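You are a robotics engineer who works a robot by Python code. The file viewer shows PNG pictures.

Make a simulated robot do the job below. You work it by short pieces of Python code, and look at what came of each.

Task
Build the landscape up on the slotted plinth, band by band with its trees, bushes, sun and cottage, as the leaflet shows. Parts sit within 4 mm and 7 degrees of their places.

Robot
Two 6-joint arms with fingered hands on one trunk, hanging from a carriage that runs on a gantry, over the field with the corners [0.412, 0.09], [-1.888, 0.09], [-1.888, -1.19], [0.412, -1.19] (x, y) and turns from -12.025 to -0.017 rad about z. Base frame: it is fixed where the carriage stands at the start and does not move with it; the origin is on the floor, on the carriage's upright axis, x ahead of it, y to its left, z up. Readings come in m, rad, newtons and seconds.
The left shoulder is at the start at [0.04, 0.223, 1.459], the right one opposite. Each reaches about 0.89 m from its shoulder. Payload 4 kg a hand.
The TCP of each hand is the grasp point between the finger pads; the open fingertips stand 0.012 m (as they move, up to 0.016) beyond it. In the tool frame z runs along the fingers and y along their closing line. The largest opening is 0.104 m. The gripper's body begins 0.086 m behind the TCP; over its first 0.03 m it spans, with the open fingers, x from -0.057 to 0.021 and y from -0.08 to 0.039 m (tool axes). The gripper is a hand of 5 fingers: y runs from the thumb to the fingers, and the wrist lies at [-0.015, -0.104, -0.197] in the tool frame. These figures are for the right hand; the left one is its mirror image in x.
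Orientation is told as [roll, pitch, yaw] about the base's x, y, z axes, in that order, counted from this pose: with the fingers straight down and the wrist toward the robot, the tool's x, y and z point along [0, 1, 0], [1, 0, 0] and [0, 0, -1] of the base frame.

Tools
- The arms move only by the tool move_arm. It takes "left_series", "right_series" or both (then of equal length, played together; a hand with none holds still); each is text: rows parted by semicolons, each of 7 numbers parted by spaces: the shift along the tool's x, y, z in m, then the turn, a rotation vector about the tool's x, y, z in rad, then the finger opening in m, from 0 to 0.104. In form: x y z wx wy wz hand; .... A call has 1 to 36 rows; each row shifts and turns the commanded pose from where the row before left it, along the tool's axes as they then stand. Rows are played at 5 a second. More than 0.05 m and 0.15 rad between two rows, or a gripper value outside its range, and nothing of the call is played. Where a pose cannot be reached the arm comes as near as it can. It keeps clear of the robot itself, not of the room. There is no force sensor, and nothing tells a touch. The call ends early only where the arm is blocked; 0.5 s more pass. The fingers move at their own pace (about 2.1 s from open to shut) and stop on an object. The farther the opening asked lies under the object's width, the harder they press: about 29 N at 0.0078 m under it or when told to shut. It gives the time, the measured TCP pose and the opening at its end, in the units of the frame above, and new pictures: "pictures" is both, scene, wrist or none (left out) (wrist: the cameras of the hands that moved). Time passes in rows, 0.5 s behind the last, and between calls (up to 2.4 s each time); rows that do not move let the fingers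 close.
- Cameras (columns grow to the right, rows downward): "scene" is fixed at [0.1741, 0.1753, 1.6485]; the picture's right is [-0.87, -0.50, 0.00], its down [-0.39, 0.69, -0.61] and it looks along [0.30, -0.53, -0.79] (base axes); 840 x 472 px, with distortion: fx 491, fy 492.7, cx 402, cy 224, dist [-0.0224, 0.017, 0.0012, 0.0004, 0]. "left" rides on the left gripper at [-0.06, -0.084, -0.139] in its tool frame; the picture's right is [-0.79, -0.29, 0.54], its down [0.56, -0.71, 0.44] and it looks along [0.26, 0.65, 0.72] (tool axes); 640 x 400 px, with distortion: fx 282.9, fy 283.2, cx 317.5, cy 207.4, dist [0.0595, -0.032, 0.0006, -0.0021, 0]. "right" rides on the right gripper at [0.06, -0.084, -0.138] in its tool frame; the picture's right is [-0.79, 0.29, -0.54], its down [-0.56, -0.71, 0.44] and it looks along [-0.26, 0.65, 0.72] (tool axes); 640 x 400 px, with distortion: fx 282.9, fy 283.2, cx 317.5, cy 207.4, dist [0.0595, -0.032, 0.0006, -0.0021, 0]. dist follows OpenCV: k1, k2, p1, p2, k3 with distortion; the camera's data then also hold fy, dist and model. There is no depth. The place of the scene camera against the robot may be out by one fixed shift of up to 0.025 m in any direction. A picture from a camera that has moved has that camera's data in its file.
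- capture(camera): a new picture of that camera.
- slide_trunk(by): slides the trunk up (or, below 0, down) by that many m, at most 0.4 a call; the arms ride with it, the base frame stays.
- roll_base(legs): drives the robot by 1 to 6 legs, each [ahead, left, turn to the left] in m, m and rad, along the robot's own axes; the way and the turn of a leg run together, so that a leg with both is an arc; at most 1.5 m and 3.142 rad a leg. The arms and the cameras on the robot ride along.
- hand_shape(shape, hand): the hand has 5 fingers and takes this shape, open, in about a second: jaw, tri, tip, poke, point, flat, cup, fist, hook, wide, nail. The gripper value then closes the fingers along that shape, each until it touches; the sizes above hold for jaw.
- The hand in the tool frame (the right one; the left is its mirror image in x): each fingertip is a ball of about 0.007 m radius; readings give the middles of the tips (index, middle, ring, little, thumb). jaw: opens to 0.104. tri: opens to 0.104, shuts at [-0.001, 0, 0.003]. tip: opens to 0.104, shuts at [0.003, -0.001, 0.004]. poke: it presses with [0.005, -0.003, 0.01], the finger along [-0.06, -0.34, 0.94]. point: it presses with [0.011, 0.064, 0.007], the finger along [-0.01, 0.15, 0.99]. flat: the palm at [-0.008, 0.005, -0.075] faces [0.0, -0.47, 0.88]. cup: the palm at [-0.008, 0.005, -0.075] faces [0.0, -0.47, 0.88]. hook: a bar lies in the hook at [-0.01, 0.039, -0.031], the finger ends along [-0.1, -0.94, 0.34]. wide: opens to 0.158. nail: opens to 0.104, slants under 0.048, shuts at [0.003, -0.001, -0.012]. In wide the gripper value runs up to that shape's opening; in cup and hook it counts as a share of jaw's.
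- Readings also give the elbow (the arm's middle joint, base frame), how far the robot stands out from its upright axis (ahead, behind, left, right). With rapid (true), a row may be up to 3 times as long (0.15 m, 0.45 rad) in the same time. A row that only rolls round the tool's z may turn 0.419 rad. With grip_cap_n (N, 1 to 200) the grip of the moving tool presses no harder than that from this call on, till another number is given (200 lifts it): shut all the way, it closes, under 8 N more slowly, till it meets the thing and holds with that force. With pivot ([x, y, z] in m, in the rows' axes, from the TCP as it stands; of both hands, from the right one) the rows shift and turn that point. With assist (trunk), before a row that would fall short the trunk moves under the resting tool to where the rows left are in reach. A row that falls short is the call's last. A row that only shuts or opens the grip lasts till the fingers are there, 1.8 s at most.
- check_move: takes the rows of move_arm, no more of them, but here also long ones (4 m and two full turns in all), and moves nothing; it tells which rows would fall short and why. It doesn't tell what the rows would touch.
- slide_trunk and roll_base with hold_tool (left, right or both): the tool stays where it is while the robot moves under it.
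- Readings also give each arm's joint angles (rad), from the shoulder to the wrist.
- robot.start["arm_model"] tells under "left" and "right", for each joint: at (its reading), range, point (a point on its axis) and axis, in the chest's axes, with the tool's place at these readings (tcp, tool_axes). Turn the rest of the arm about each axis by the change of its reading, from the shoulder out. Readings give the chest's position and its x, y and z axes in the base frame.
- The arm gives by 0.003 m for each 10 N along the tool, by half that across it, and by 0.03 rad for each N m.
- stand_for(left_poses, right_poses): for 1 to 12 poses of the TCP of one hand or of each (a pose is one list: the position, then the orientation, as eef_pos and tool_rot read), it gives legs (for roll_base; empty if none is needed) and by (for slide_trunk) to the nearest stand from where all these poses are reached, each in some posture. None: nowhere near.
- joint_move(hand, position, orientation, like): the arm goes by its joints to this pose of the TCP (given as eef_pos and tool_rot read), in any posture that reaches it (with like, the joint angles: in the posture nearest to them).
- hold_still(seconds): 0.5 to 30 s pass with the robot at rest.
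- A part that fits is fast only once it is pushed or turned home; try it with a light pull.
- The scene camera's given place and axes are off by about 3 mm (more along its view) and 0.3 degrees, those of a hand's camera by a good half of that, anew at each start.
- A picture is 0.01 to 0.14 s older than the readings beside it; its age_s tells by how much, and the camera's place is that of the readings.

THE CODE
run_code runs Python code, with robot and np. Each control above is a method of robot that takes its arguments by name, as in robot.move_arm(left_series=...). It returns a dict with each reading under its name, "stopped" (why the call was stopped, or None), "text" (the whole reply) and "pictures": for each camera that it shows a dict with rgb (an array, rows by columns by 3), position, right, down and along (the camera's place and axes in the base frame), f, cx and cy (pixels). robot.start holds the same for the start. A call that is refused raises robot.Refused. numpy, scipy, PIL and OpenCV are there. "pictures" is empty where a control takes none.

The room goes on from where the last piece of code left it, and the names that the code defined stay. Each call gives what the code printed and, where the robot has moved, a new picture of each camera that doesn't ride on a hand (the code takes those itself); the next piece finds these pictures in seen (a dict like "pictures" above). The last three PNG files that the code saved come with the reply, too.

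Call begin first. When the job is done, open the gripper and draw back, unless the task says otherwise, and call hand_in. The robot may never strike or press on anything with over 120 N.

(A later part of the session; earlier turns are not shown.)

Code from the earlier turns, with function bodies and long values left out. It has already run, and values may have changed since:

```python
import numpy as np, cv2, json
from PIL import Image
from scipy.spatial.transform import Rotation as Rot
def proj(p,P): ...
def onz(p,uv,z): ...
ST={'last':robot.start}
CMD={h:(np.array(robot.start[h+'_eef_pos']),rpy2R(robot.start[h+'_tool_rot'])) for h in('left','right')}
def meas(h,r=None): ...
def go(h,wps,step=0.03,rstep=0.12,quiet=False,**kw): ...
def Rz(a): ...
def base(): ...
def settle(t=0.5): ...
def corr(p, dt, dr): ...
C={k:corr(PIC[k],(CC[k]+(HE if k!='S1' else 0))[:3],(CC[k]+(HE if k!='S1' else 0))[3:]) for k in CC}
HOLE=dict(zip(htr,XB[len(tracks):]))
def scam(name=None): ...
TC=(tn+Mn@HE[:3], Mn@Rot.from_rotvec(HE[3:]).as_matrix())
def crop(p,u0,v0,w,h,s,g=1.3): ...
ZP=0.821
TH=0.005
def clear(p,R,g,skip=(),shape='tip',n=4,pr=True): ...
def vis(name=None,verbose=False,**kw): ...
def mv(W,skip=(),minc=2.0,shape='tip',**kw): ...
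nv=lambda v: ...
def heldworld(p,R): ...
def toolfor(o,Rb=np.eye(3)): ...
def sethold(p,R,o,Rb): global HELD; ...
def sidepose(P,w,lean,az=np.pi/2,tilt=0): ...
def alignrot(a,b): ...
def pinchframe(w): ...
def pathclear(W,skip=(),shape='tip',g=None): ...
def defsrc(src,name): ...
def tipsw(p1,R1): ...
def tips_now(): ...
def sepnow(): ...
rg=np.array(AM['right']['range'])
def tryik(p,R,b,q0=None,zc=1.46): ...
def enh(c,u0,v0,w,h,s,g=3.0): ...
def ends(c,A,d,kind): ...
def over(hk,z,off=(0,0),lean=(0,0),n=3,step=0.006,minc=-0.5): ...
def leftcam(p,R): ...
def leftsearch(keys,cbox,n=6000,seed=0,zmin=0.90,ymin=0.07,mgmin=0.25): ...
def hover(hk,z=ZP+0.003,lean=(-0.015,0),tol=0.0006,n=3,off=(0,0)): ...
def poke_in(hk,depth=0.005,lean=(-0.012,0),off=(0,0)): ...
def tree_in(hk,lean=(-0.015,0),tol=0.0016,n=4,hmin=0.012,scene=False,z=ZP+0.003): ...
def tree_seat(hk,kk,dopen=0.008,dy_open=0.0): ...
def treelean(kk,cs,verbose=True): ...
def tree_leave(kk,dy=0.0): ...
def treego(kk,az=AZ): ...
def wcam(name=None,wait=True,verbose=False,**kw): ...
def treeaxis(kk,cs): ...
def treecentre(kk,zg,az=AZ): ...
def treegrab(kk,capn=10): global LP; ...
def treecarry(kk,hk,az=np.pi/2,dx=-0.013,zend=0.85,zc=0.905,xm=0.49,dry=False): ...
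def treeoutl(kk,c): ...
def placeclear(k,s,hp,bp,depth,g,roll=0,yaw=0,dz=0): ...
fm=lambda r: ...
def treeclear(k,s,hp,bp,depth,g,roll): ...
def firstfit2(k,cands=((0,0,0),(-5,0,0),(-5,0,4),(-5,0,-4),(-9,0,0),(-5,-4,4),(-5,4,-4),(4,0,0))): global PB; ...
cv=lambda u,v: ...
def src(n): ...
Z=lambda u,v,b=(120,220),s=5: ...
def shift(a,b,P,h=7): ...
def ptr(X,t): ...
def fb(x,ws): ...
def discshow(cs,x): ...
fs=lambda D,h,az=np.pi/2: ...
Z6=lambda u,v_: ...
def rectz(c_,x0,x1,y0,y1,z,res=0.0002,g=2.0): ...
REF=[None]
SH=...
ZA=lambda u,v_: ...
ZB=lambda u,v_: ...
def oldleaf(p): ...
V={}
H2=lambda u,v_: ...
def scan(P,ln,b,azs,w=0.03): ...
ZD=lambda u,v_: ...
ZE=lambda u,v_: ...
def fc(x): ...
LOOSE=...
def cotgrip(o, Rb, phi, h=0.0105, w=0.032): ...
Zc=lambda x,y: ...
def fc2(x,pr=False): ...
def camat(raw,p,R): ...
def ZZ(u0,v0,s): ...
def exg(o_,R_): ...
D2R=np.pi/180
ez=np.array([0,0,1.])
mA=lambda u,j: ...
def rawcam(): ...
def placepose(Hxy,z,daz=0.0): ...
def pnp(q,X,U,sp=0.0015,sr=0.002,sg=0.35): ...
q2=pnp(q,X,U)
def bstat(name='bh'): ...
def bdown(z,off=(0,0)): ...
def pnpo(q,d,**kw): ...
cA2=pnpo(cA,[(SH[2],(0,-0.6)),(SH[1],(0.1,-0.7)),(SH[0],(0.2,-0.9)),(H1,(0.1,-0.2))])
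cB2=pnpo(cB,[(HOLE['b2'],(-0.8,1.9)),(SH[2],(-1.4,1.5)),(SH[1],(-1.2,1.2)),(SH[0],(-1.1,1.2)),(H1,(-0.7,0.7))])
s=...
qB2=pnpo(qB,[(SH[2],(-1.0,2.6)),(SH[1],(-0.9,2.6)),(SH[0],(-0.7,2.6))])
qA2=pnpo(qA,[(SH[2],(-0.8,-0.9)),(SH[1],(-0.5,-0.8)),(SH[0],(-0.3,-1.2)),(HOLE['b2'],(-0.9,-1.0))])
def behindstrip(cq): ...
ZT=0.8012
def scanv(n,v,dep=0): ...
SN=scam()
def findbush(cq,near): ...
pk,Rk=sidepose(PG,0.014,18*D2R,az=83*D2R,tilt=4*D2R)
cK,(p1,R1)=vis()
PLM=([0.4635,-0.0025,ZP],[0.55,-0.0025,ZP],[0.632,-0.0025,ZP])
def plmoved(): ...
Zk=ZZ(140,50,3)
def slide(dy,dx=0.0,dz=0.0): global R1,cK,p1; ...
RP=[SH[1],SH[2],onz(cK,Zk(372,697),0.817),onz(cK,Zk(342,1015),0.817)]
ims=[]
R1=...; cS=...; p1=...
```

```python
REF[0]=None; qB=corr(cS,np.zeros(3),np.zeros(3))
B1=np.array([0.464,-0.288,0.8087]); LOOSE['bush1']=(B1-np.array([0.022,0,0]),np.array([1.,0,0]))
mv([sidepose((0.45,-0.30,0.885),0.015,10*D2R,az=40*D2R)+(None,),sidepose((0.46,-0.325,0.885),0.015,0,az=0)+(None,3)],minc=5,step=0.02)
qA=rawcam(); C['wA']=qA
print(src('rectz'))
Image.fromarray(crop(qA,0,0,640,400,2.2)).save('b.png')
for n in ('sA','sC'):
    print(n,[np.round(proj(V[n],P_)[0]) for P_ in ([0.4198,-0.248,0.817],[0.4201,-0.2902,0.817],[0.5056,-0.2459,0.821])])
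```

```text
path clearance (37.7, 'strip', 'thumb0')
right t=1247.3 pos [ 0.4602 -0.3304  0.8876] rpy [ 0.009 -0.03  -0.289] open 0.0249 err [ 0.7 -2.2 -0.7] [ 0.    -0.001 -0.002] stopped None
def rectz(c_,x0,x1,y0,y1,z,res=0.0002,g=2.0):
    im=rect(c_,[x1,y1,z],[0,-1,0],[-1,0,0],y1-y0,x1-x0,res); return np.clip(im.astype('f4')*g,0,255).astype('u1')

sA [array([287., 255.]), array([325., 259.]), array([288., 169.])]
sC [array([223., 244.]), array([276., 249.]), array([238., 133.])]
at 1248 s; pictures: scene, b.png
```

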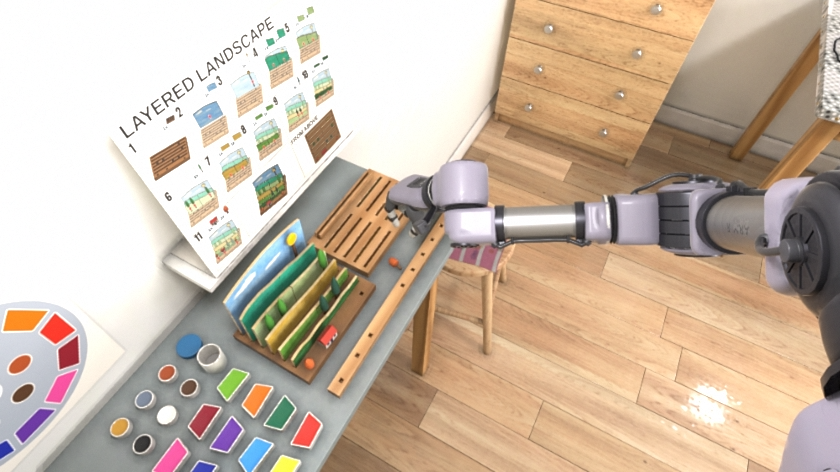

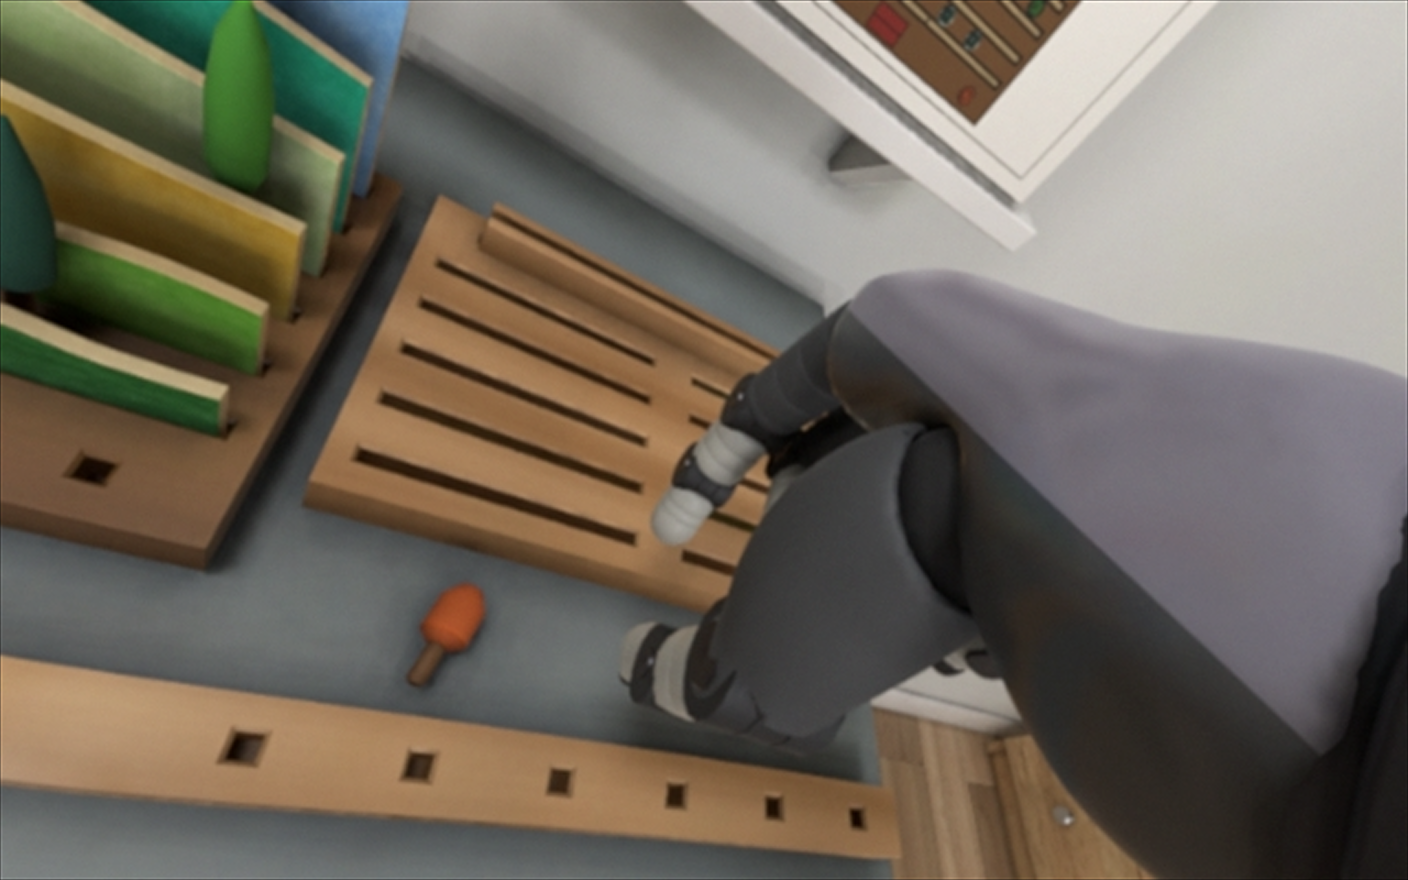

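```python
def rshow(c_,x0,x1,y0,y1,z,marks=(),res=0.0001,g=1.4):
    im=rectz(c_,x0,x1,y0,y1,z,res,g).copy()
    for m in marks:
        for a in (0.0042,):
            P_=np.array([[m[0]+i*a,m[1]+j*a] for i,j in((1,1),(1,-1),(-1,-1),(-1,1))]); U=np.c_[(y1-P_[:,1])/res,(x1-P_[:,0])/res]
            cv2.polylines(im,[np.round(U).astype('i4')],True,(255,255,0),1)
    return im
SG=[[0.4198,-0.248,0.817],[0.4201,-0.2902,0.817],[0.4205,-0.333,0.817]]
rows=[]
for cq in (V['sC'],V['sA'],qA,qB):
    rows.append(np.hstack([rshow(cq,m[0]-0.008,m[0]+0.008,m[1]-0.008,m[1]+0.008,m[2],[m],res=0.00006)[:266,:266] for m in [SH[1],SH[2]]+SG+[HOLE['b2']]]))
Image.fromarray(np.vstack(rows)).save('b.png')
```

```text
at 1248 s; pictures: b.png
```

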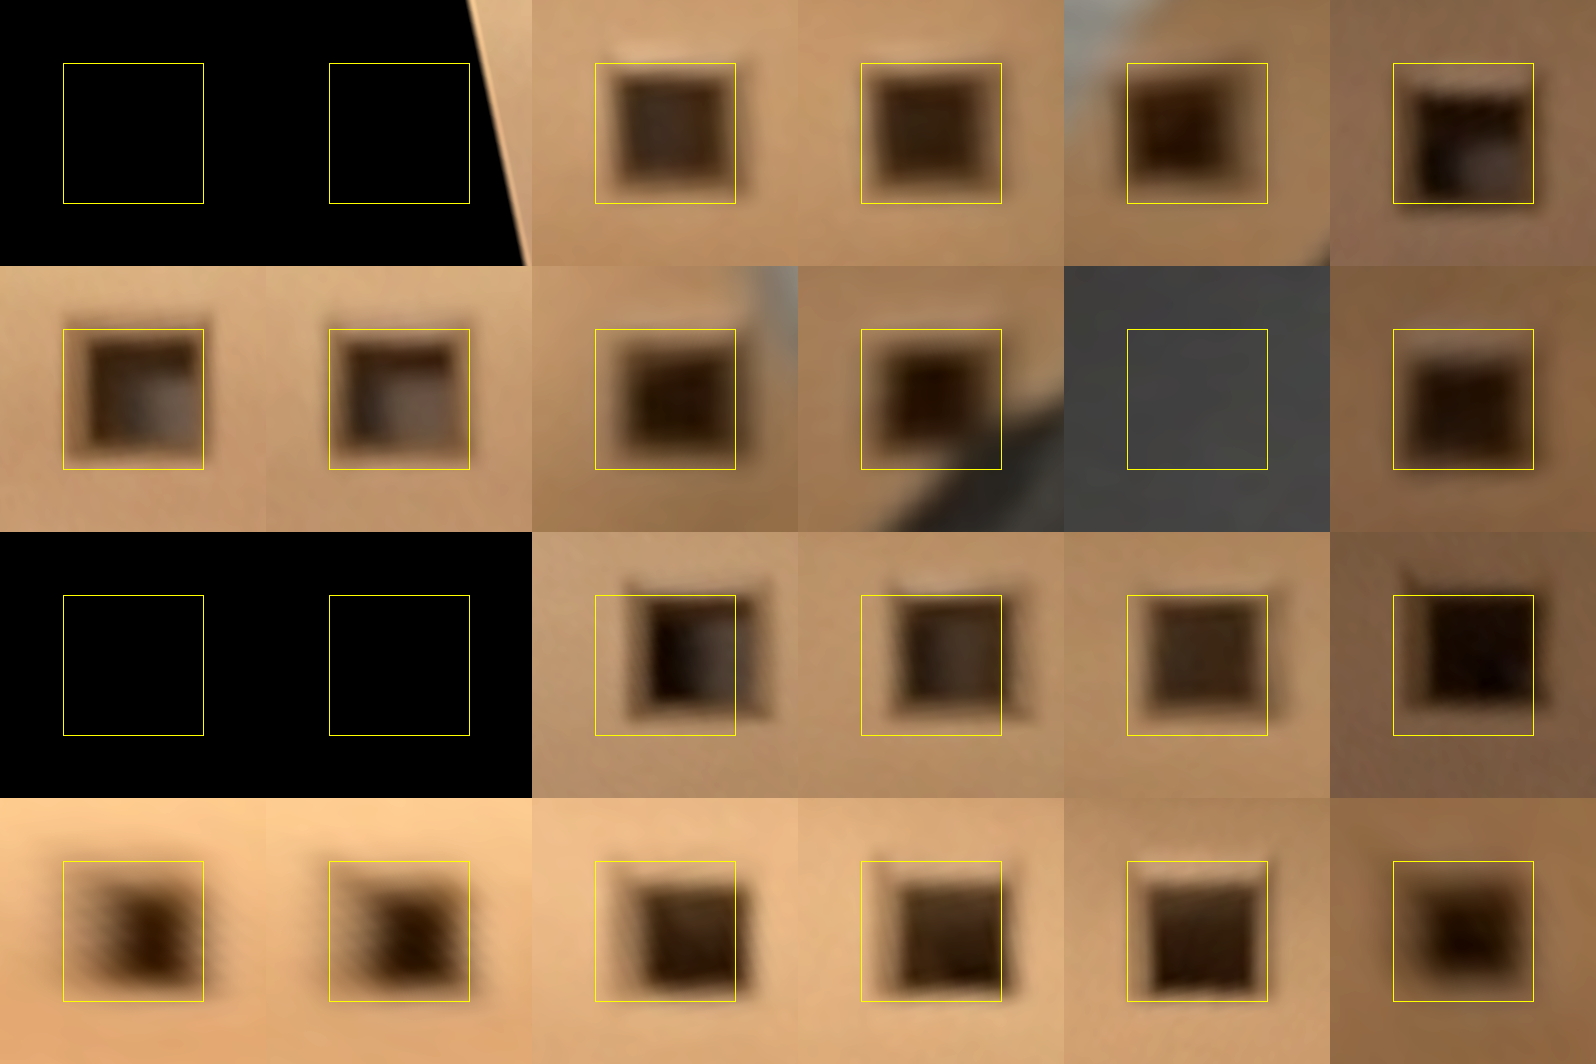

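```python
SG=[np.array(x) for x in ([0.4200,-0.2486,0.817],[0.4203,-0.2903,0.817],[0.4207,-0.3323,0.817])]
defsrc('''def holepos(c_,X,res=0.0001,h=0.0065,sr=0.0035):
    X=np.array(X,float); u=proj(c_,X)[0]; H_,W_=c_['rgb'].shape[:2]; d=c_['position']-X
    if d@c_['along']>0 or not(12<u[0]<W_-12 and 12<u[1]<H_-12) or d[2]/np.linalg.norm(d)<0.22: return None
    sh=d[:2]/d[2]*0.0013; n=int(round(h/res)); g=(np.arange(-n,n+1))*res; yy,xx=np.meshgrid(-g,-g)
    M=((np.abs(xx-sh[0])<0.0029)&(np.abs(yy-sh[1])<0.0029)&(np.abs(xx)<0.0042)&(np.abs(yy)<0.0042)).astype('f4')
    if M.sum()<100: return None
    J=np.array([proj(c_,X+e)[0]-u for e in ([0,-res,0],[-res,0,0])]).T; Ji=np.linalg.inv(J); Cv=Ji@Ji.T*0.9**2; Ci=np.linalg.inv(Cv+np.eye(2)*0.5)
    kk_=np.arange(-45,46); a,b=np.meshgrid(kk_,kk_); K=np.exp(-0.5*(Ci[0,0]*a*a+2*Ci[0,1]*a*b+Ci[1,1]*b*b)); T=-cv2.filter2D(M,-1,(K/K.sum()).astype('f4'),borderType=cv2.BORDER_CONSTANT)
    m=int(round(sr/res)); hh=(n+m)*res; im=rect(c_,[X[0]+hh,X[1]+hh,X[2]],[0,-1,0],[-1,0,0],2*hh+res/2,2*hh+res/2,res).astype('f4')
    r_=im[...,0]; bg=np.median(r_); 
    if np.percentile((im[...,0]-im[...,2])/(im.sum(2)+5),12)<0.05 and np.percentile((im[...,0]-im[...,2])/(im.sum(2)+5),30)<0.08: return None
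    I=np.clip(r_/bg,0.5,1.0)**1.5
    s=subpix(cv2.matchTemplate(I.astype('f4'),T,cv2.TM_CCOEFF_NORMED))
    if not s or s[2]<0.8: return None
    return X+[-(s[1]-m)*res,-(s[0]-m)*res,0],s[2]''','holepos')
defsrc('''def loch(q,pts,verbose=True,sp=0.0015,sr=0.002):
    X=[];U=[]; o=q
    for P in pts:
        s=holepos(q,P)
        if s is not None: X.append(P); U.append(proj(q,s[0])[0])
    if len(X)<2:
        if verbose: print('loch: too few',len(X))
        o=dict(q); o['ny']=len(X); return o
    X=np.array(X);U=np.array(U)
    s=least_squares(lambda x:np.r_[(proj(corr(q,x[:3],x[3:]),X)-U).ravel()/0.3,x[:3]/sp,x[3:]/sr],np.zeros(6),x_scale=1e-3,loss='soft_l1',f_scale=2); o=corr(q,s.x[:3],s.x[3:]); o['ny']=len(X)
    if verbose: print('loch',len(X),'res',np.round(s.fun[:-6]*0.3,1),'tool shift',np.round((tool_of(o)[0]-tool_of(q)[0])*1000,1))
    return o''','loch')
ALLH=[np.array(s) for s in SH]+SG
for n in ('sA','sB','sC','sD','sE'):
    print(n,[None if (s:=holepos(V[n],P_)) is None else np.round((s[0]-P_)[:2]*1000,1).tolist() for P_ in ALLH+[HOLE['b1'],HOLE['cot'],HOLE['b2']-[0.001,0.0003,0]]])
for cq in (qB2,qA2,cA2,cB2,q2): loch(cq,ALLH)
qA2w=loch(qA,ALLH+[HOLE['b2']]); qB2w=loch(qB,ALLH+[HOLE['b2']])
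cg=findbush(qA2w,B1); dg=nv([np.cos(-15*D2R),np.sin(-15*D2R),0.0]); print(cg)
o1k,d1k,cc,eds=bushfit([qA2w,qB2w],cg-dg*0.023,dg,so=(0.003,0.003,0.002),sd=0.2,sc=0.0003,rng=4)
print('crown',o1k+d1k*0.022,np.degrees(np.arctan2(d1k[1],d1k[0])),np.degrees(np.arcsin(d1k[2]))); LOOSE['bush1']=(o1k,d1k)
Image.fromarray(np.hstack([bushshow(cc[0],o1k,d1k,eds[0],w=80,g=1.6),bushshow(cc[1],o1k,d1k,eds[1],w=80,g=1.6)])).save('c.png')
```

```text
sA [None, [0.8, -0.0], [0.6, 0.2], [-0.1, -1.2], None, None, None, [0.7, 0.1], [0.9, -0.2]]
sB [None, [0.6, -0.2], [0.4, -0.2], None, None, None, [0.6, 0.5], [0.5, 0.0], [0.4, -0.8]]
sC [None, None, None, [-0.0, -0.3], [-0.0, -0.6], [0.0, -0.7], None, None, [0.5, 0.2]]
sD [[0.4, -0.1], [0.3, -0.4], None, None, None, None, [0.6, -0.5], [0.3, -0.4], None]
sE [[0.6, -0.5], None, None, [0.0, -0.8], None, None, [0.8, -0.5], None, None]
loch 3 res [ 0.   0.1 -0.1 -0.1  0.1 -0. ] tool shift [ 0.5  0.3 -0.9]
loch 5 res [-0.2  0.3  0.3 -0.2  0.  -0.3 -0.1 -0.1  0.   0.2] tool shift [-0.   0.1 -0.5]
loch 3 res [ 0.  -0.  -0.1  0.1  0.1 -0. ] tool shift [-0.6  0.1  0.2]
loch 3 res [-0.1 -0.   0.1  0.   0.   0. ] tool shift [ 0.2 -0.3  0.2]
loch: too few 1
loch 4 res [-0.  -0.2 -0.1 -0.   0.2 -0.  -0.1  0.3] tool shift [-0.3  1.3 -1.8]
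loch 6 res [-0.1 -0.4  0.   0.1  0.1  0.1  0.  -0.3  0.   0.  -0.3  0.6] tool shift [ 0.7  1.1 -1.5]
[ 0.4647 -0.2899  0.8087]
bushfit o [ 0.444  -0.283   0.8071] d [ 0.9567 -0.2907 -0.0118] cam [-0.3 -0.6 -0.1 -0.2  0.2 -0.4] n [(54, 19), (52, 16)] rms [0.37, 0.43]
crown [ 0.4651 -0.2894  0.8068] -16.901359886275383 -0.6776619802383849
at 1248 s; pictures: c.png
```

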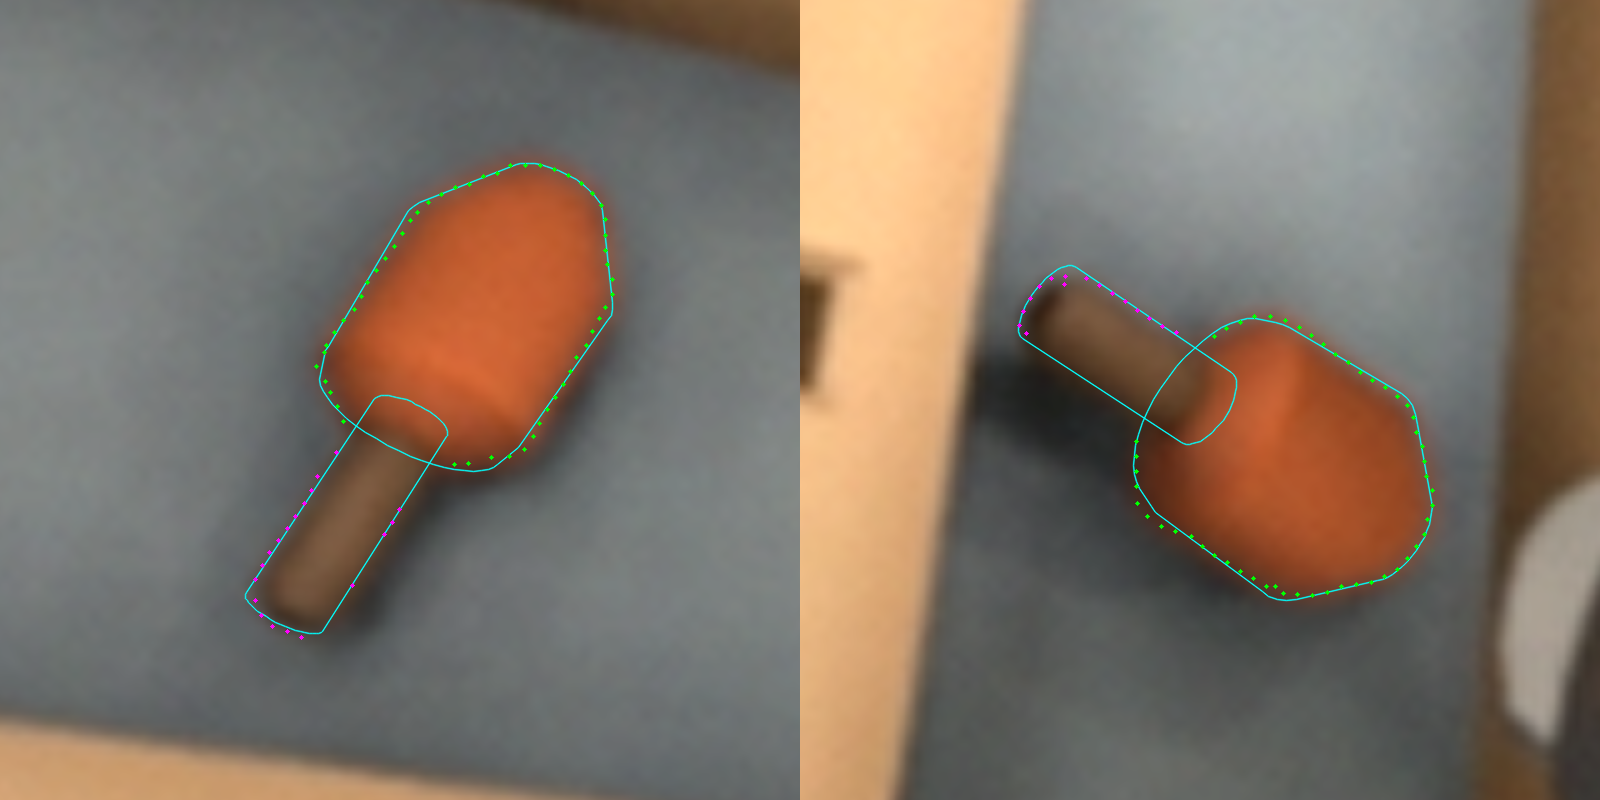

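```python
dk=nv([d1k[0],d1k[1],0]); PGk=o1k+d1k*0.0215; PGk[2]=0.8090
qn=np.array(ST['last']['right_joint angles']); bb=base(); zc=ST['last']['chest position'][2]; print(qn,bb,zc)
for ln in (-5,-10,-15,-20,-25,-30):
  for tl in (3,):
    p_,R_=sidepose(PGk,0.014,ln*D2R,az=72*D2R,tilt=tl*D2R); print('pick',ln,tryik(p_,R_,bb,qn,zc)); clear(p_,R_,0.023,skip=('bush1','table'),n=3)
    sethold(p_,R_,o1k,np.array([np.cross(np.cross(dk,ez*-1),dk),np.cross(dk,-ez),dk]).T)
    for daz in (0,):
        Rb_=heldworld(p_,R_)[1]; n_w=R_@pinchframe(0.014)[1][:,0]; Q=alignrot(dk,ez); nn=Q@n_w; Q=Rz(np.pi/2+daz*D2R-np.arctan2(nn[1],nn[0]))@Q
        p2_,R2_=toolfor([*HOLE['b2'][:2],0.8095],Q@Rb_); print('   place cam',np.round(p2_+R2_@TC[0],3),tryik(p2_,R2_,bb,np.array([-0.11,0.65,0,1.43,1.52,-0.6,-1.78]),zc)); clear(p2_,R2_,0.012,skip=('bush1',),n=4)
```

```text
[-0.265  0.744  0.     1.59   0.202 -0.824  0.927] [-0.1212  0.0708  0.3537] 1.4016
pick -5 (array([ 0.27,  0.69,  0.  ,  0.87,  1.31, -1.11, -1.25]), np.float64(0.0), 0.84)
[(7.4, 'rack', 'index1'), (12.2, 'strip', 'thumb0'), (33.9, 'plinth', 'index1')]
   place cam [ 0.331 -0.259  0.766] (array([-0.17,  0.65,  0.  ,  1.32,  2.39, -0.46, -3.  ]), np.float64(83.2), 0.0)
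[(-0.5, 'strip', 'thumb1'), (-0.2, 'plinth', 'thumb0'), (10.8, 'table', 'palm10'), (14.2, 'dgR', 'thumb0')]
pick -10 (array([ 0.43,  0.66,  0.  ,  0.65,  1.26, -1.2 , -1.32]), np.float64(0.0), 0.61)
[(5.9, 'rack', 'index1'), (13.1, 'strip', 'thumb0'), (34.5, 'plinth', 'index1')]
   place cam [ 0.326 -0.259  0.779] (array([-0.16,  0.65,  0.  ,  1.28,  2.43, -0.5 , -3.  ]), np.float64(67.4), 0.0)
[(0.6, 'plinth', 'thumb0'), (3.9, 'strip', 'thumb1'), (14.2, 'dgR', 'thumb0'), (19.7, 'table', 'palm10')]
pick -15 (array([ 0.61,  0.64,  0.  ,  0.37,  1.19, -1.24, -1.41]), np.float64(6.1), 0.34)
[(4.4, 'rack', 'index1'), (13.7, 'strip', 'thumb0'), (34.9, 'plinth', 'index1')]
   place cam [ 0.322 -0.259  0.792] (array([-0.15,  0.65,  0.  ,  1.25,  2.46, -0.53, -3.  ]), np.float64(51.4), 0.0)
[(0.6, 'plinth', 'thumb0'), (8.0, 'strip', 'thumb1'), (14.3, 'dgR', 'thumb0'), (20.4, 'table', 'thumb0')]
pick -20 (array([ 0.62,  0.64,  0.  ,  0.37,  1.16, -1.27, -1.35]), np.float64(16.9), 0.33)
[(2.6, 'rack', 'ring1'), (14.1, 'strip', 'thumb0'), (35.3, 'plinth', 'index1')]
   place cam [ 0.32  -0.26   0.805] (array([-0.15,  0.66,  0.  ,  1.23,  2.49, -0.55, -3.  ]), np.float64(35.2), 0.0)
[(0.6, 'plinth', 'thumb0'), (11.7, 'strip', 'thumb1'), (14.4, 'dgR', 'thumb0'), (20.4, 'table', 'thumb0')]
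pick -25 (array([ 0.63,  0.63,  0.  ,  0.37,  1.13, -1.3 , -1.29]), np.float64(27.9), 0.33)
[(-1.6, 'rack', 'ring1'), (14.1, 'strip', 'thumb0'), (35.7, 'plinth', 'index1')]
   place cam [ 0.318 -0.26   0.819] (array([-0.14,  0.65,  0.  ,  1.21,  2.51, -0.56, -3.  ]), np.float64(19.0), 0.0)
[(0.6, 'plinth', 'thumb0'), (14.5, 'dgR', 'thumb0'), (15.1, 'strip', 'thumb1'), (20.4, 'table', 'thumb0')]
pick -30 (array([ 0.64,  0.63,  0.  ,  0.37,  1.12, -1.33, -1.24]), np.float64(39.1), 0.33)
[(-6.0, 'rack', 'ring1'), (14.2, 'strip', 'thumb0'), (36.1, 'plinth', 'index1')]
   place cam [ 0.318 -0.26   0.833] (array([-0.14,  0.65,  0.  ,  1.19,  2.53, -0.57, -3.  ]), np.float64(2.7), 0.0)
[(0.6, 'plinth', 'thumb0'), (14.6, 'dgR', 'thumb0'), (18.4, 'strip', 'thumb1'), (20.4, 'table', 'thumb0')]
at 1248 s; pictures: none, as the robot has not moved
```

```python
rows=[]
for cq in (qA2w,qB2w,V['sC']):
    im=rectz(cq,0.488,0.520,-0.365,-0.232,0.821,0.0001,1.3).copy()
    for x in (0.500,0.505,0.510): cv2.line(im,(0,int((0.520-x)/0.0001)),(30,int((0.520-x)/0.0001)),(0,255,255),1); cv2.line(im,(600,int((0.520-x)/0.0001)),(630,int((0.520-x)/0.0001)),(0,255,255),1)
    rows.append(im)
Image.fromarray(np.vstack(rows)).save('b.png')
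defsrc('''def hvis(verbose=False):
    q=rawcam(); p0=tool_of(q)[0]
    if HOFF[0] is not None: q['position']=q['position']+HOFF[0]
    o=loch(q,ALLH+HX,verbose=verbose)
    if o['ny']>=3: HOFF[0]=0.5*(tool_of(o)[0]-p0)
    return o,tool_of(o)''','hvis')
defsrc('''def hservo(p,R,tol=0.0007,n=3,step=0.006):
    for i in range(n):
        go('right',[(p,R,None,3)],quiet=True,step=step); c_,(p1,R1)=hvis(); e=p1-p; print(' servo err',np.round(e*1000,1),'marks',c_['ny'])
        CMD['right']=(p+0.7*e,R) if i<n-1 and np.linalg.norm(e)>=tol else (p1,R1)
        if np.linalg.norm(e)<tol: break
    return c_,p1,R1''','hservo')
HOFF=[None]; HX=[HOLE['b2']]
pk,Rk=sidepose(PGk,0.014,-3*D2R,az=72*D2R,tilt=3*D2R)
mv([sidepose((0.46,-0.30,0.875),0.015,0,az=35*D2R)+(0.024,),(pk+[0,0,0.035],Rk,None,2)],minc=5,step=0.02,quiet=True)
cK,(p1,R1)=hvis(True); CMD['right']=(p1,R1)
print(pathclear([(pk+[0,0,0.014],Rk)]))
cK,p1,R1=hservo(pk+[0,0,0.014],Rk)
Image.fromarray(bushshow(cK,o1k,d1k,w=110,s=8,extra=[tipsw(p1,R1)],g=1.6)).save('c.png'); print(tipsw(p1,R1),ST['last']['right_joint angles'])
```

```text
path clearance (22.3, 'rack', 'index0')
loch 6 res [-0.1 -0.2  0.   0.1  0.1 -0.1  0.  -0.4  0.1  0.2 -0.1  0.6] tool shift [ 1.3  1.7 -1.1]
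(9.1, 'bush1', 'index0')
 servo err [-0.9 -0.2  0.2] marks 6
 servo err [-0.1  0.2  0.3] marks 6
[[ 0.4718 -0.2718  0.822 ]
 [ 0.456  -0.3069  0.8242]] [0.162, 0.731, 0.0, 1.044, 1.333, -1.065, -1.162]
at 1254 s; pictures: scene, b.png, c.png
```

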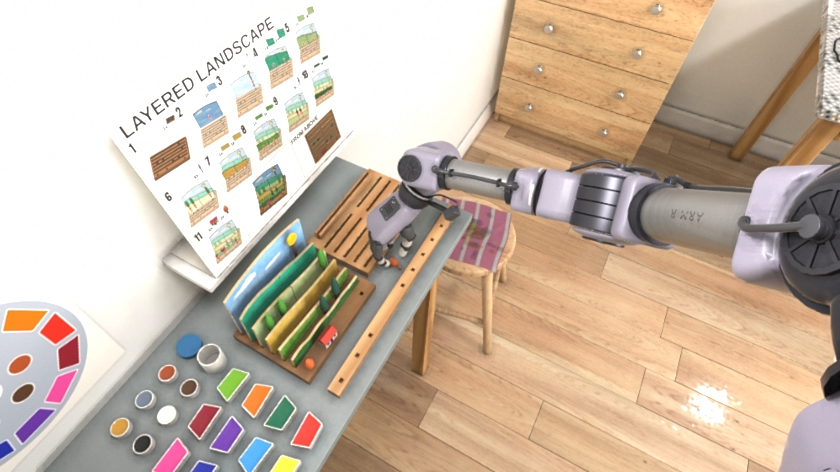

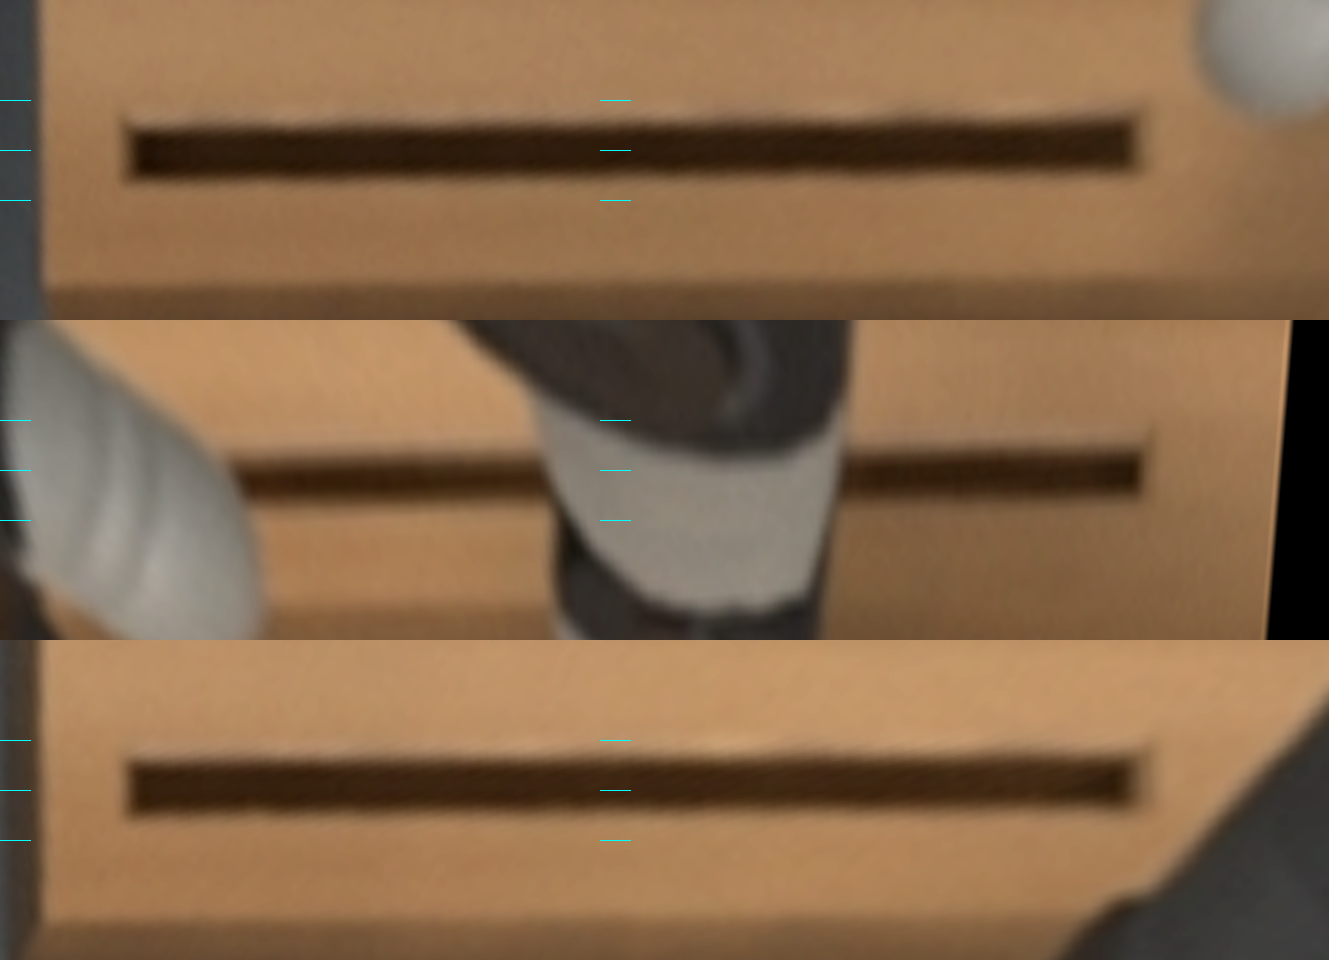

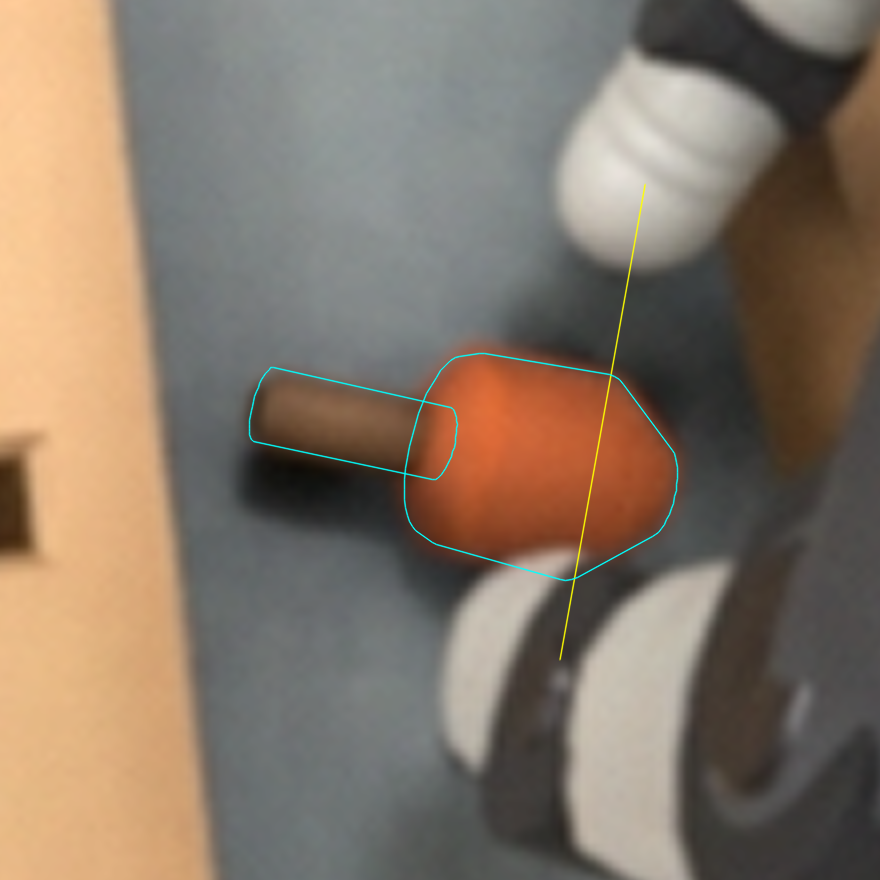

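```python
print(TH)
def bframe(d): 
    a=nv(np.cross(ez,d)); return np.array([np.cross(a,d),a,d]).T
def placefrom(p_,R_,o,d,daz,z):
    Rb_=bframe(d); n_w=R_@pinchframe(0.014)[1][:,0]; Q=alignrot(d,ez); nn=Q@n_w; Q=Rz(np.pi/2+daz*D2R-np.arctan2(nn[1],nn[0]))@Q
    R2=Q@R_; return np.array([*HOLE['b2'][:2],z])-R2@(R_.T@(o-p_)),R2
pk_,Rk_=sidepose(PGk,0.014,-18*D2R,az=72*D2R,tilt=3*D2R)
qn=np.array(ST['last']['right_joint angles']); out=[]
for bx in (-0.15,-0.1,-0.05,0.0,0.04):
  for by in (0.07,0.0,-0.08):
    for hd in (-0.05,0.15,0.35):
      for zc in (1.34,1.40,1.46):
        b=(bx,by,hd)
        if hd<0.0: continue
        a=tryik(pk_,Rk_,b,qn,zc)
        if a[1]>0.5: continue
        m=tryik(*sidepose((0.45,-0.24,0.87),0.014,25*D2R,az=80*D2R),b,a[0],zc)
        for daz in (0,-12):
            h=tryik(*placefrom(pk_,Rk_,o1k,dk,daz,0.815),b,m[0],zc)
            if h[1]<0.5: out.append((min(a[2],m[2],h[2],abs(h[0][5])+0.1,abs(m[0][5])+0.1),b,zc,daz,a[0].tolist(),m[0].tolist(),h[0].tolist()))
out.sort(reverse=True)
for o in out[:10]: print(o)
print(rg)
```

```text
0.005
(0.56, (-0.05, 0.0, 0.35), 1.4, -12, [0.08, 0.64, 0.0, 1.22, 1.26, -1.23, -0.89], [-0.46, 0.65, 0.0, 1.91, 0.84, -0.52, -0.87], [-0.32, 0.15, 0.0, 1.29, -0.1, 0.54, -0.91])
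(0.53, (-0.05, 0.0, 0.35), 1.46, -12, [0.25, 0.54, 0.0, 0.83, 1.22, -1.17, -1.15], [-0.37, 0.53, 0.0, 1.72, 0.98, -0.51, -1.15], [-0.16, 0.13, 0.0, 0.9, -0.11, 0.78, -0.93])
(0.51, (0.0, 0.0, 0.35), 1.4, -12, [-0.13, 0.7, 0.0, 1.44, 1.32, -1.13, -0.8], [-0.62, 0.65, 0.0, 2.01, 0.72, -0.44, -0.78], [-0.44, 0.12, 0.0, 1.38, -0.08, 0.57, -0.95])
(0.48, (0.04, 0.0, 0.35), 1.46, -12, [-0.16, 0.6, 0.0, 1.31, 1.29, -1.06, -0.95], [-0.63, 0.51, 0.0, 1.89, 0.87, -0.38, -1.08], [-0.38, 0.07, 0.0, 1.09, -0.09, 0.81, -1.0])
(np.float64(0.44999999999999996), (-0.05, 0.0, 0.35), 1.34, -12, [-0.02, 0.77, 0.0, 1.46, 1.34, -1.24, -0.71], [-0.56, 0.83, 0.0, 2.07, 0.69, -0.49, -0.55], [-0.42, 0.19, 0.0, 1.59, -0.06, 0.35, -0.9])
(np.float64(0.44000000000000006), (-0.1, 0.0, 0.35), 1.34, -12, [0.21, 0.68, 0.0, 1.21, 1.25, -1.35, -0.82], [-0.36, 0.78, 0.0, 1.95, 0.85, -0.61, -0.72], [-0.29, 0.22, 0.0, 1.46, -0.12, 0.34, -0.81])
(np.float64(0.43000000000000005), (-0.1, 0.07, 0.35), 1.34, -12, [0.28, 0.76, 0.0, 0.99, 1.35, -1.37, -1.01], [-0.53, 1.07, 0.0, 1.88, 1.14, -0.33, -0.78], [-0.34, 0.38, 0.0, 1.43, 0.04, 0.43, -0.81])
(0.43, (-0.1, -0.08, 0.35), 1.4, -12, [0.3, 0.46, 0.0, 1.08, 1.04, -1.27, -0.86], [-0.19, 0.36, 0.0, 1.82, 0.67, -0.77, -0.95], [-0.13, 0.02, 0.0, 1.17, -0.19, 0.47, -0.94])
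(np.float64(0.41000000000000003), (-0.05, 0.07, 0.35), 1.4, -12, [0.14, 0.73, 0.0, 1.0, 1.39, -1.26, -1.09], [-0.58, 0.9, 0.0, 1.84, 1.17, -0.31, -0.98], [-0.35, 0.29, 0.0, 1.24, -0.01, 0.63, -0.85])
(0.41, (0.04, 0.0, 0.35), 1.4, -12, [-0.29, 0.74, 0.0, 1.58, 1.35, -1.04, -0.75], [-0.74, 0.63, 0.0, 2.06, 0.62, -0.37, -0.72], [-0.53, 0.09, 0.0, 1.44, -0.08, 0.61, -0.99])
[[-1.1519  2.9671]
 [-0.4014  2.5656]
 [ 0.      0.    ]
 [ 0.0349  2.5133]
 [-2.8623  2.8623]
 [-2.0071  2.0071]
 [-3.002   3.002 ]]
at 1254 s; pictures: none, as the robot has not moved
```

```python
def followik(poses,b,q,zc,n=7):
    worst=9; mx=0; err=0; m6=9
    for (pa,Ra),(pb,Rb_) in zip(poses[:-1],poses[1:]):
        rv=Rot.from_matrix(Ra.T@Rb_).as_rotvec()
        for t in np.linspace(0,1,n+1)[1:]:
            q2_,e,mg=tryik(pa+(pb-pa)*t,Ra@Rot.from_rotvec(rv*t).as_matrix(),b,q,zc); mx=max(mx,np.abs(q2_-q).max()); q=q2_; worst=min(worst,mg); err=max(err,e); m6=min(m6,abs(q[5]))
            if e>1: return None
    return q,worst,mx,m6
import time; t0=time.time(); out=[]
for bx in (-0.2,-0.15,-0.1,-0.05):
  for by in (0.07,0.0,-0.08,-0.16):
    for hd in (0.02,0.2,0.4):
      for zc in (1.26,1.33,1.40):
        b=(bx,by,hd); a=tryik(pk_,Rk_,b,qn,zc)
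        if a[1]>0.5 or a[2]<0.3: continue
        for daz in (-15,0):
            if time.time()-t0>100: break
            r_=followik([(pk_,Rk_),sidepose((0.45,-0.24,0.87),0.014,25*D2R,az=80*D2R),placefrom(pk_,Rk_,o1k,dk,daz,0.815)],b,a[0],zc,n=4)
            if r_: out.append((round(min(r_[1],a[2],r_[3]+0.05),2),round(float(r_[2]),2),b,zc,daz,a[0].tolist(),r_[0].tolist()))
out.sort(reverse=True); print(time.time()-t0,len(out))
for o in out[:12]: print(o)
```

```text
82.60647463798523 99
(0.52, 0.53, (-0.2, -0.08, 0.2), 1.26, 0, [0.91, 0.29, 0.0, 0.61, 0.77, -1.47, -0.94], [0.13, 0.18, 0.0, 1.58, 1.34, -0.49, -2.27])
(0.41, 0.66, (-0.15, 0.0, 0.2), 1.26, 0, [0.65, 0.47, 0.0, 0.99, 0.97, -1.6, -0.87], [-0.07, 0.44, 0.0, 1.72, 1.67, -0.41, -2.36])
(0.41, 0.52, (-0.15, -0.08, 0.2), 1.26, 0, [0.61, 0.33, 0.0, 1.13, 0.86, -1.6, -0.73], [-0.02, 0.17, 0.0, 1.75, 1.27, -0.47, -2.21])
(0.39, 0.67, (-0.1, 0.0, 0.02), 1.33, -15, [0.73, 0.24, 0.0, 0.73, 0.78, -1.48, -1.07], [-0.06, 0.08, 0.0, 1.6, 1.54, -0.37, -2.61])
(0.39, 0.64, (-0.15, 0.0, 0.02), 1.26, 0, [1.01, 0.22, 0.0, 0.43, 0.72, -1.48, -1.11], [0.12, 0.2, 0.0, 1.6, 1.46, -0.66, -2.38])
(0.39, 0.64, (-0.15, 0.0, 0.02), 1.26, -15, [1.01, 0.22, 0.0, 0.43, 0.72, -1.48, -1.11], [0.05, 0.01, 0.0, 1.67, 1.04, -0.43, -2.15])
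(np.float64(0.38), 0.73, (-0.1, 0.0, 0.2), 1.26, 0, [0.41, 0.55, 0.0, 1.33, 1.09, -1.6, -0.71], [-0.22, 0.48, 0.0, 1.87, 1.7, -0.33, -2.36])
(0.38, 0.52, (-0.1, -0.08, 0.2), 1.26, 0, [0.41, 0.38, 0.0, 1.44, 0.93, -1.63, -0.61], [-0.17, 0.16, 0.0, 1.9, 1.24, -0.45, -2.19])
(0.37, 0.69, (-0.05, 0.0, 0.02), 1.33, -15, [0.48, 0.28, 0.0, 1.15, 0.84, -1.58, -0.93], [-0.2, 0.09, 0.0, 1.73, 1.56, -0.35, -2.63])
(0.35, 0.55, (-0.1, 0.07, 0.02), 1.26, 0, [0.76, 0.37, 0.0, 0.86, 0.87, -1.66, -1.03], [-0.03, 0.44, 0.0, 1.69, 1.78, -0.6, -2.46])
(np.float64(0.35), 0.55, (-0.2, -0.16, 0.4), 1.26, 0, [0.57, 0.43, 0.0, 1.13, 0.92, -1.5, -0.61], [0.01, 0.17, 0.0, 1.69, 1.04, -0.3, -1.99])
(np.float64(0.35), 0.53, (-0.15, -0.16, 0.4), 1.26, 0, [0.37, 0.47, 0.0, 1.44, 0.97, -1.51, -0.47], [-0.13, 0.13, 0.0, 1.84, 0.95, -0.3, -1.95])
at 1254 s; pictures: none, as the robot has not moved
```

```python
o1k,d1k,cc,eds=bushfit([qA2w,qB2w,cK],o1k,d1k,so=(0.002,0.002,0.002),sd=0.05,sc=0.0003,masks=[None,None,tipmask(cK)])
print('crown',o1k+d1k*0.022,np.degrees(np.arctan2(d1k[1],d1k[0])),np.degrees(np.arcsin(d1k[2]))); LOOSE['bush1']=(o1k,d1k)
PGk=o1k+d1k*0.0215; zax=PGk[2]
pk,Rk=sidepose(PGk,0.014,-3*D2R,az=72*D2R,tilt=2*D2R)
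ims=[]
for dz in (0.006,0.003,0.0015,0.0002):
    CMD['right']=(p1,R1); tg=pk+[0,0,dz]
    go('right',[(tg,Rk,None,4)],step=0.003,quiet=True); cK,(p1,R1)=hvis(); e=p1-tg
    print(dz,'err',np.round(e*1000,1),cK['ny'],np.round(tipsw(p1,R1),4).tolist(),tips_now()[[0,4]].tolist())
    if e[2]>0.001: break
Image.fromarray(bushshow(cK,o1k,d1k,w=110,s=8,extra=[tipsw(p1,R1)],g=1.6)).save('c.png')
```

```text
bushfit o [ 0.4439 -0.283   0.8071] d [ 0.9571 -0.2898 -0.0033] cam [-0.3 -0.6 -0.1 -0.1  0.1 -0.5  0.   0.1  0.1] n [(54, 18), (52, 15), (38, 19)] rms [0.38, 0.43, 0.44]
crown [ 0.465  -0.2894  0.807 ] -16.84637865003447 -0.18755430694023945
0.006 err [ 0.3  0.9 -0.2] 5 [[0.4721, -0.271, 0.812], [0.4562, -0.3061, 0.8133]] [[0.007, 0.0179, 0.0041], [0.0001, -0.02, 0.003]]
0.003 err [-0.8 -1.  -0.1] 5 [[0.471, -0.2729, 0.809], [0.4552, -0.308, 0.8105]] [[0.007, 0.0179, 0.0041], [0.0001, -0.02, 0.003]]
0.0015 err [ 0.8  0.9 -0.4] 5 [[0.4724, -0.271, 0.8071], [0.4568, -0.3062, 0.8087]] [[0.007, 0.0179, 0.0041], [0.0001, -0.02, 0.003]]
0.0002 err [ 0.8 -0.2  0.7] 5 [[0.4726, -0.2721, 0.807], [0.4567, -0.3072, 0.8084]] [[0.007, 0.0179, 0.0041], [0.0001, -0.02, 0.003]]
at 1261 s; pictures: scene, c.png
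```

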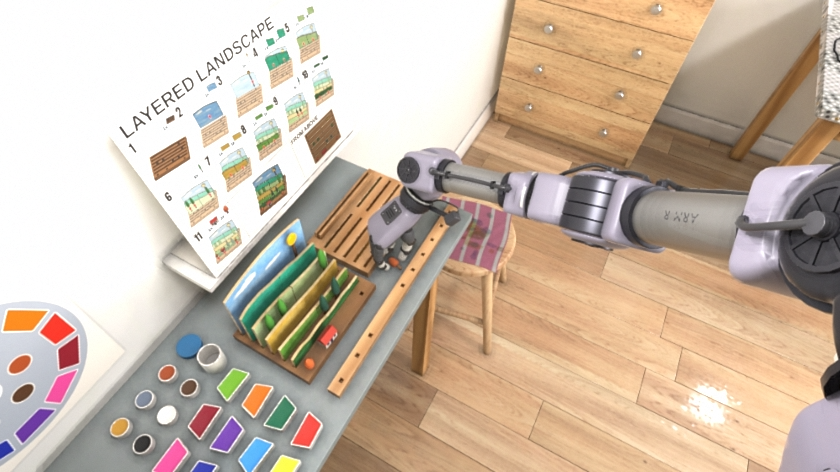

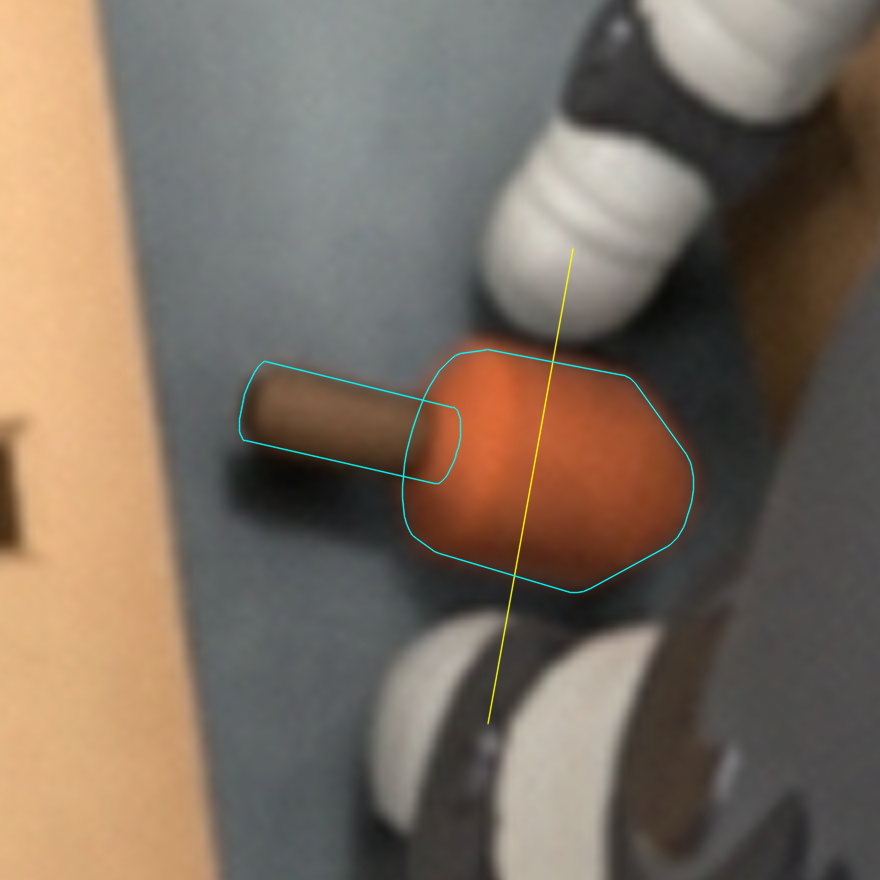

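```python
ZT=0.7995
pc_,Rc_=CMD['right']
go('right',[(pc_+[0,0,0.0011],None,None,2),(None,None,0.004,11)],quiet=True,grip_cap_n=8); settle(1.2)
cK,(p1,R1)=hvis(); print(sepnow(),ST['last']['right_opening'],np.round(tipsw(p1,R1),4).tolist())
o1m,d1m,cc,eds=bushfit([cK],o1k,d1k,so=(0.002,0.002,0.0003),sd=0.08,sc=1e-5,masks=[tipmask(cK)],extra=lambda o,d:[d[2]/0.015])
T=tipsw(p1,R1); print('heading',np.degrees(np.arctan2(d1m[1],d1m[0])),'h',(T-o1m)@d1m,'r',np.linalg.norm(np.cross(T-o1m,d1m),axis=1))
sethold(p1,R1,o1m,bframe(d1m)); ims=[bushshow(cK,o1m,d1m,eds[0],w=100,s=8,extra=[T],g=1.6)]
CMD['right']=(p1,R1); pk1=p1.copy()
go('right',[(p1+[0,0,0.006],None,None,4)],step=0.0012,quiet=True); settle(2.0)
cK,(p1,R1)=hvis(); print((p1-pk1)*1000,sepnow(),ST['last']['right_opening'])
o_,R_=heldworld(p1,R1); ims.append(bushshow(cK,o_,R_[:,2],w=100,s=8,g=1.6))
Image.fromarray(np.hstack(ims)).save('c.png')
```

```text
0.02571380951940027 0.0142 [[0.4685, -0.2791, 0.8074], [0.459, -0.303, 0.8091]]
bushfit o [ 0.4444 -0.2846  0.8069] d [ 0.9646 -0.2634  0.0096] cam [-0. -0.  0.] n [(29, 19)] rms [0.54]
heading -15.275355436075152 h [0.0217 0.019 ] r [0.0117 0.014 ]
[0.02   0.9002 5.9578] 0.02571380951940027 0.0142
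at 1269 s; pictures: scene, c.png
```

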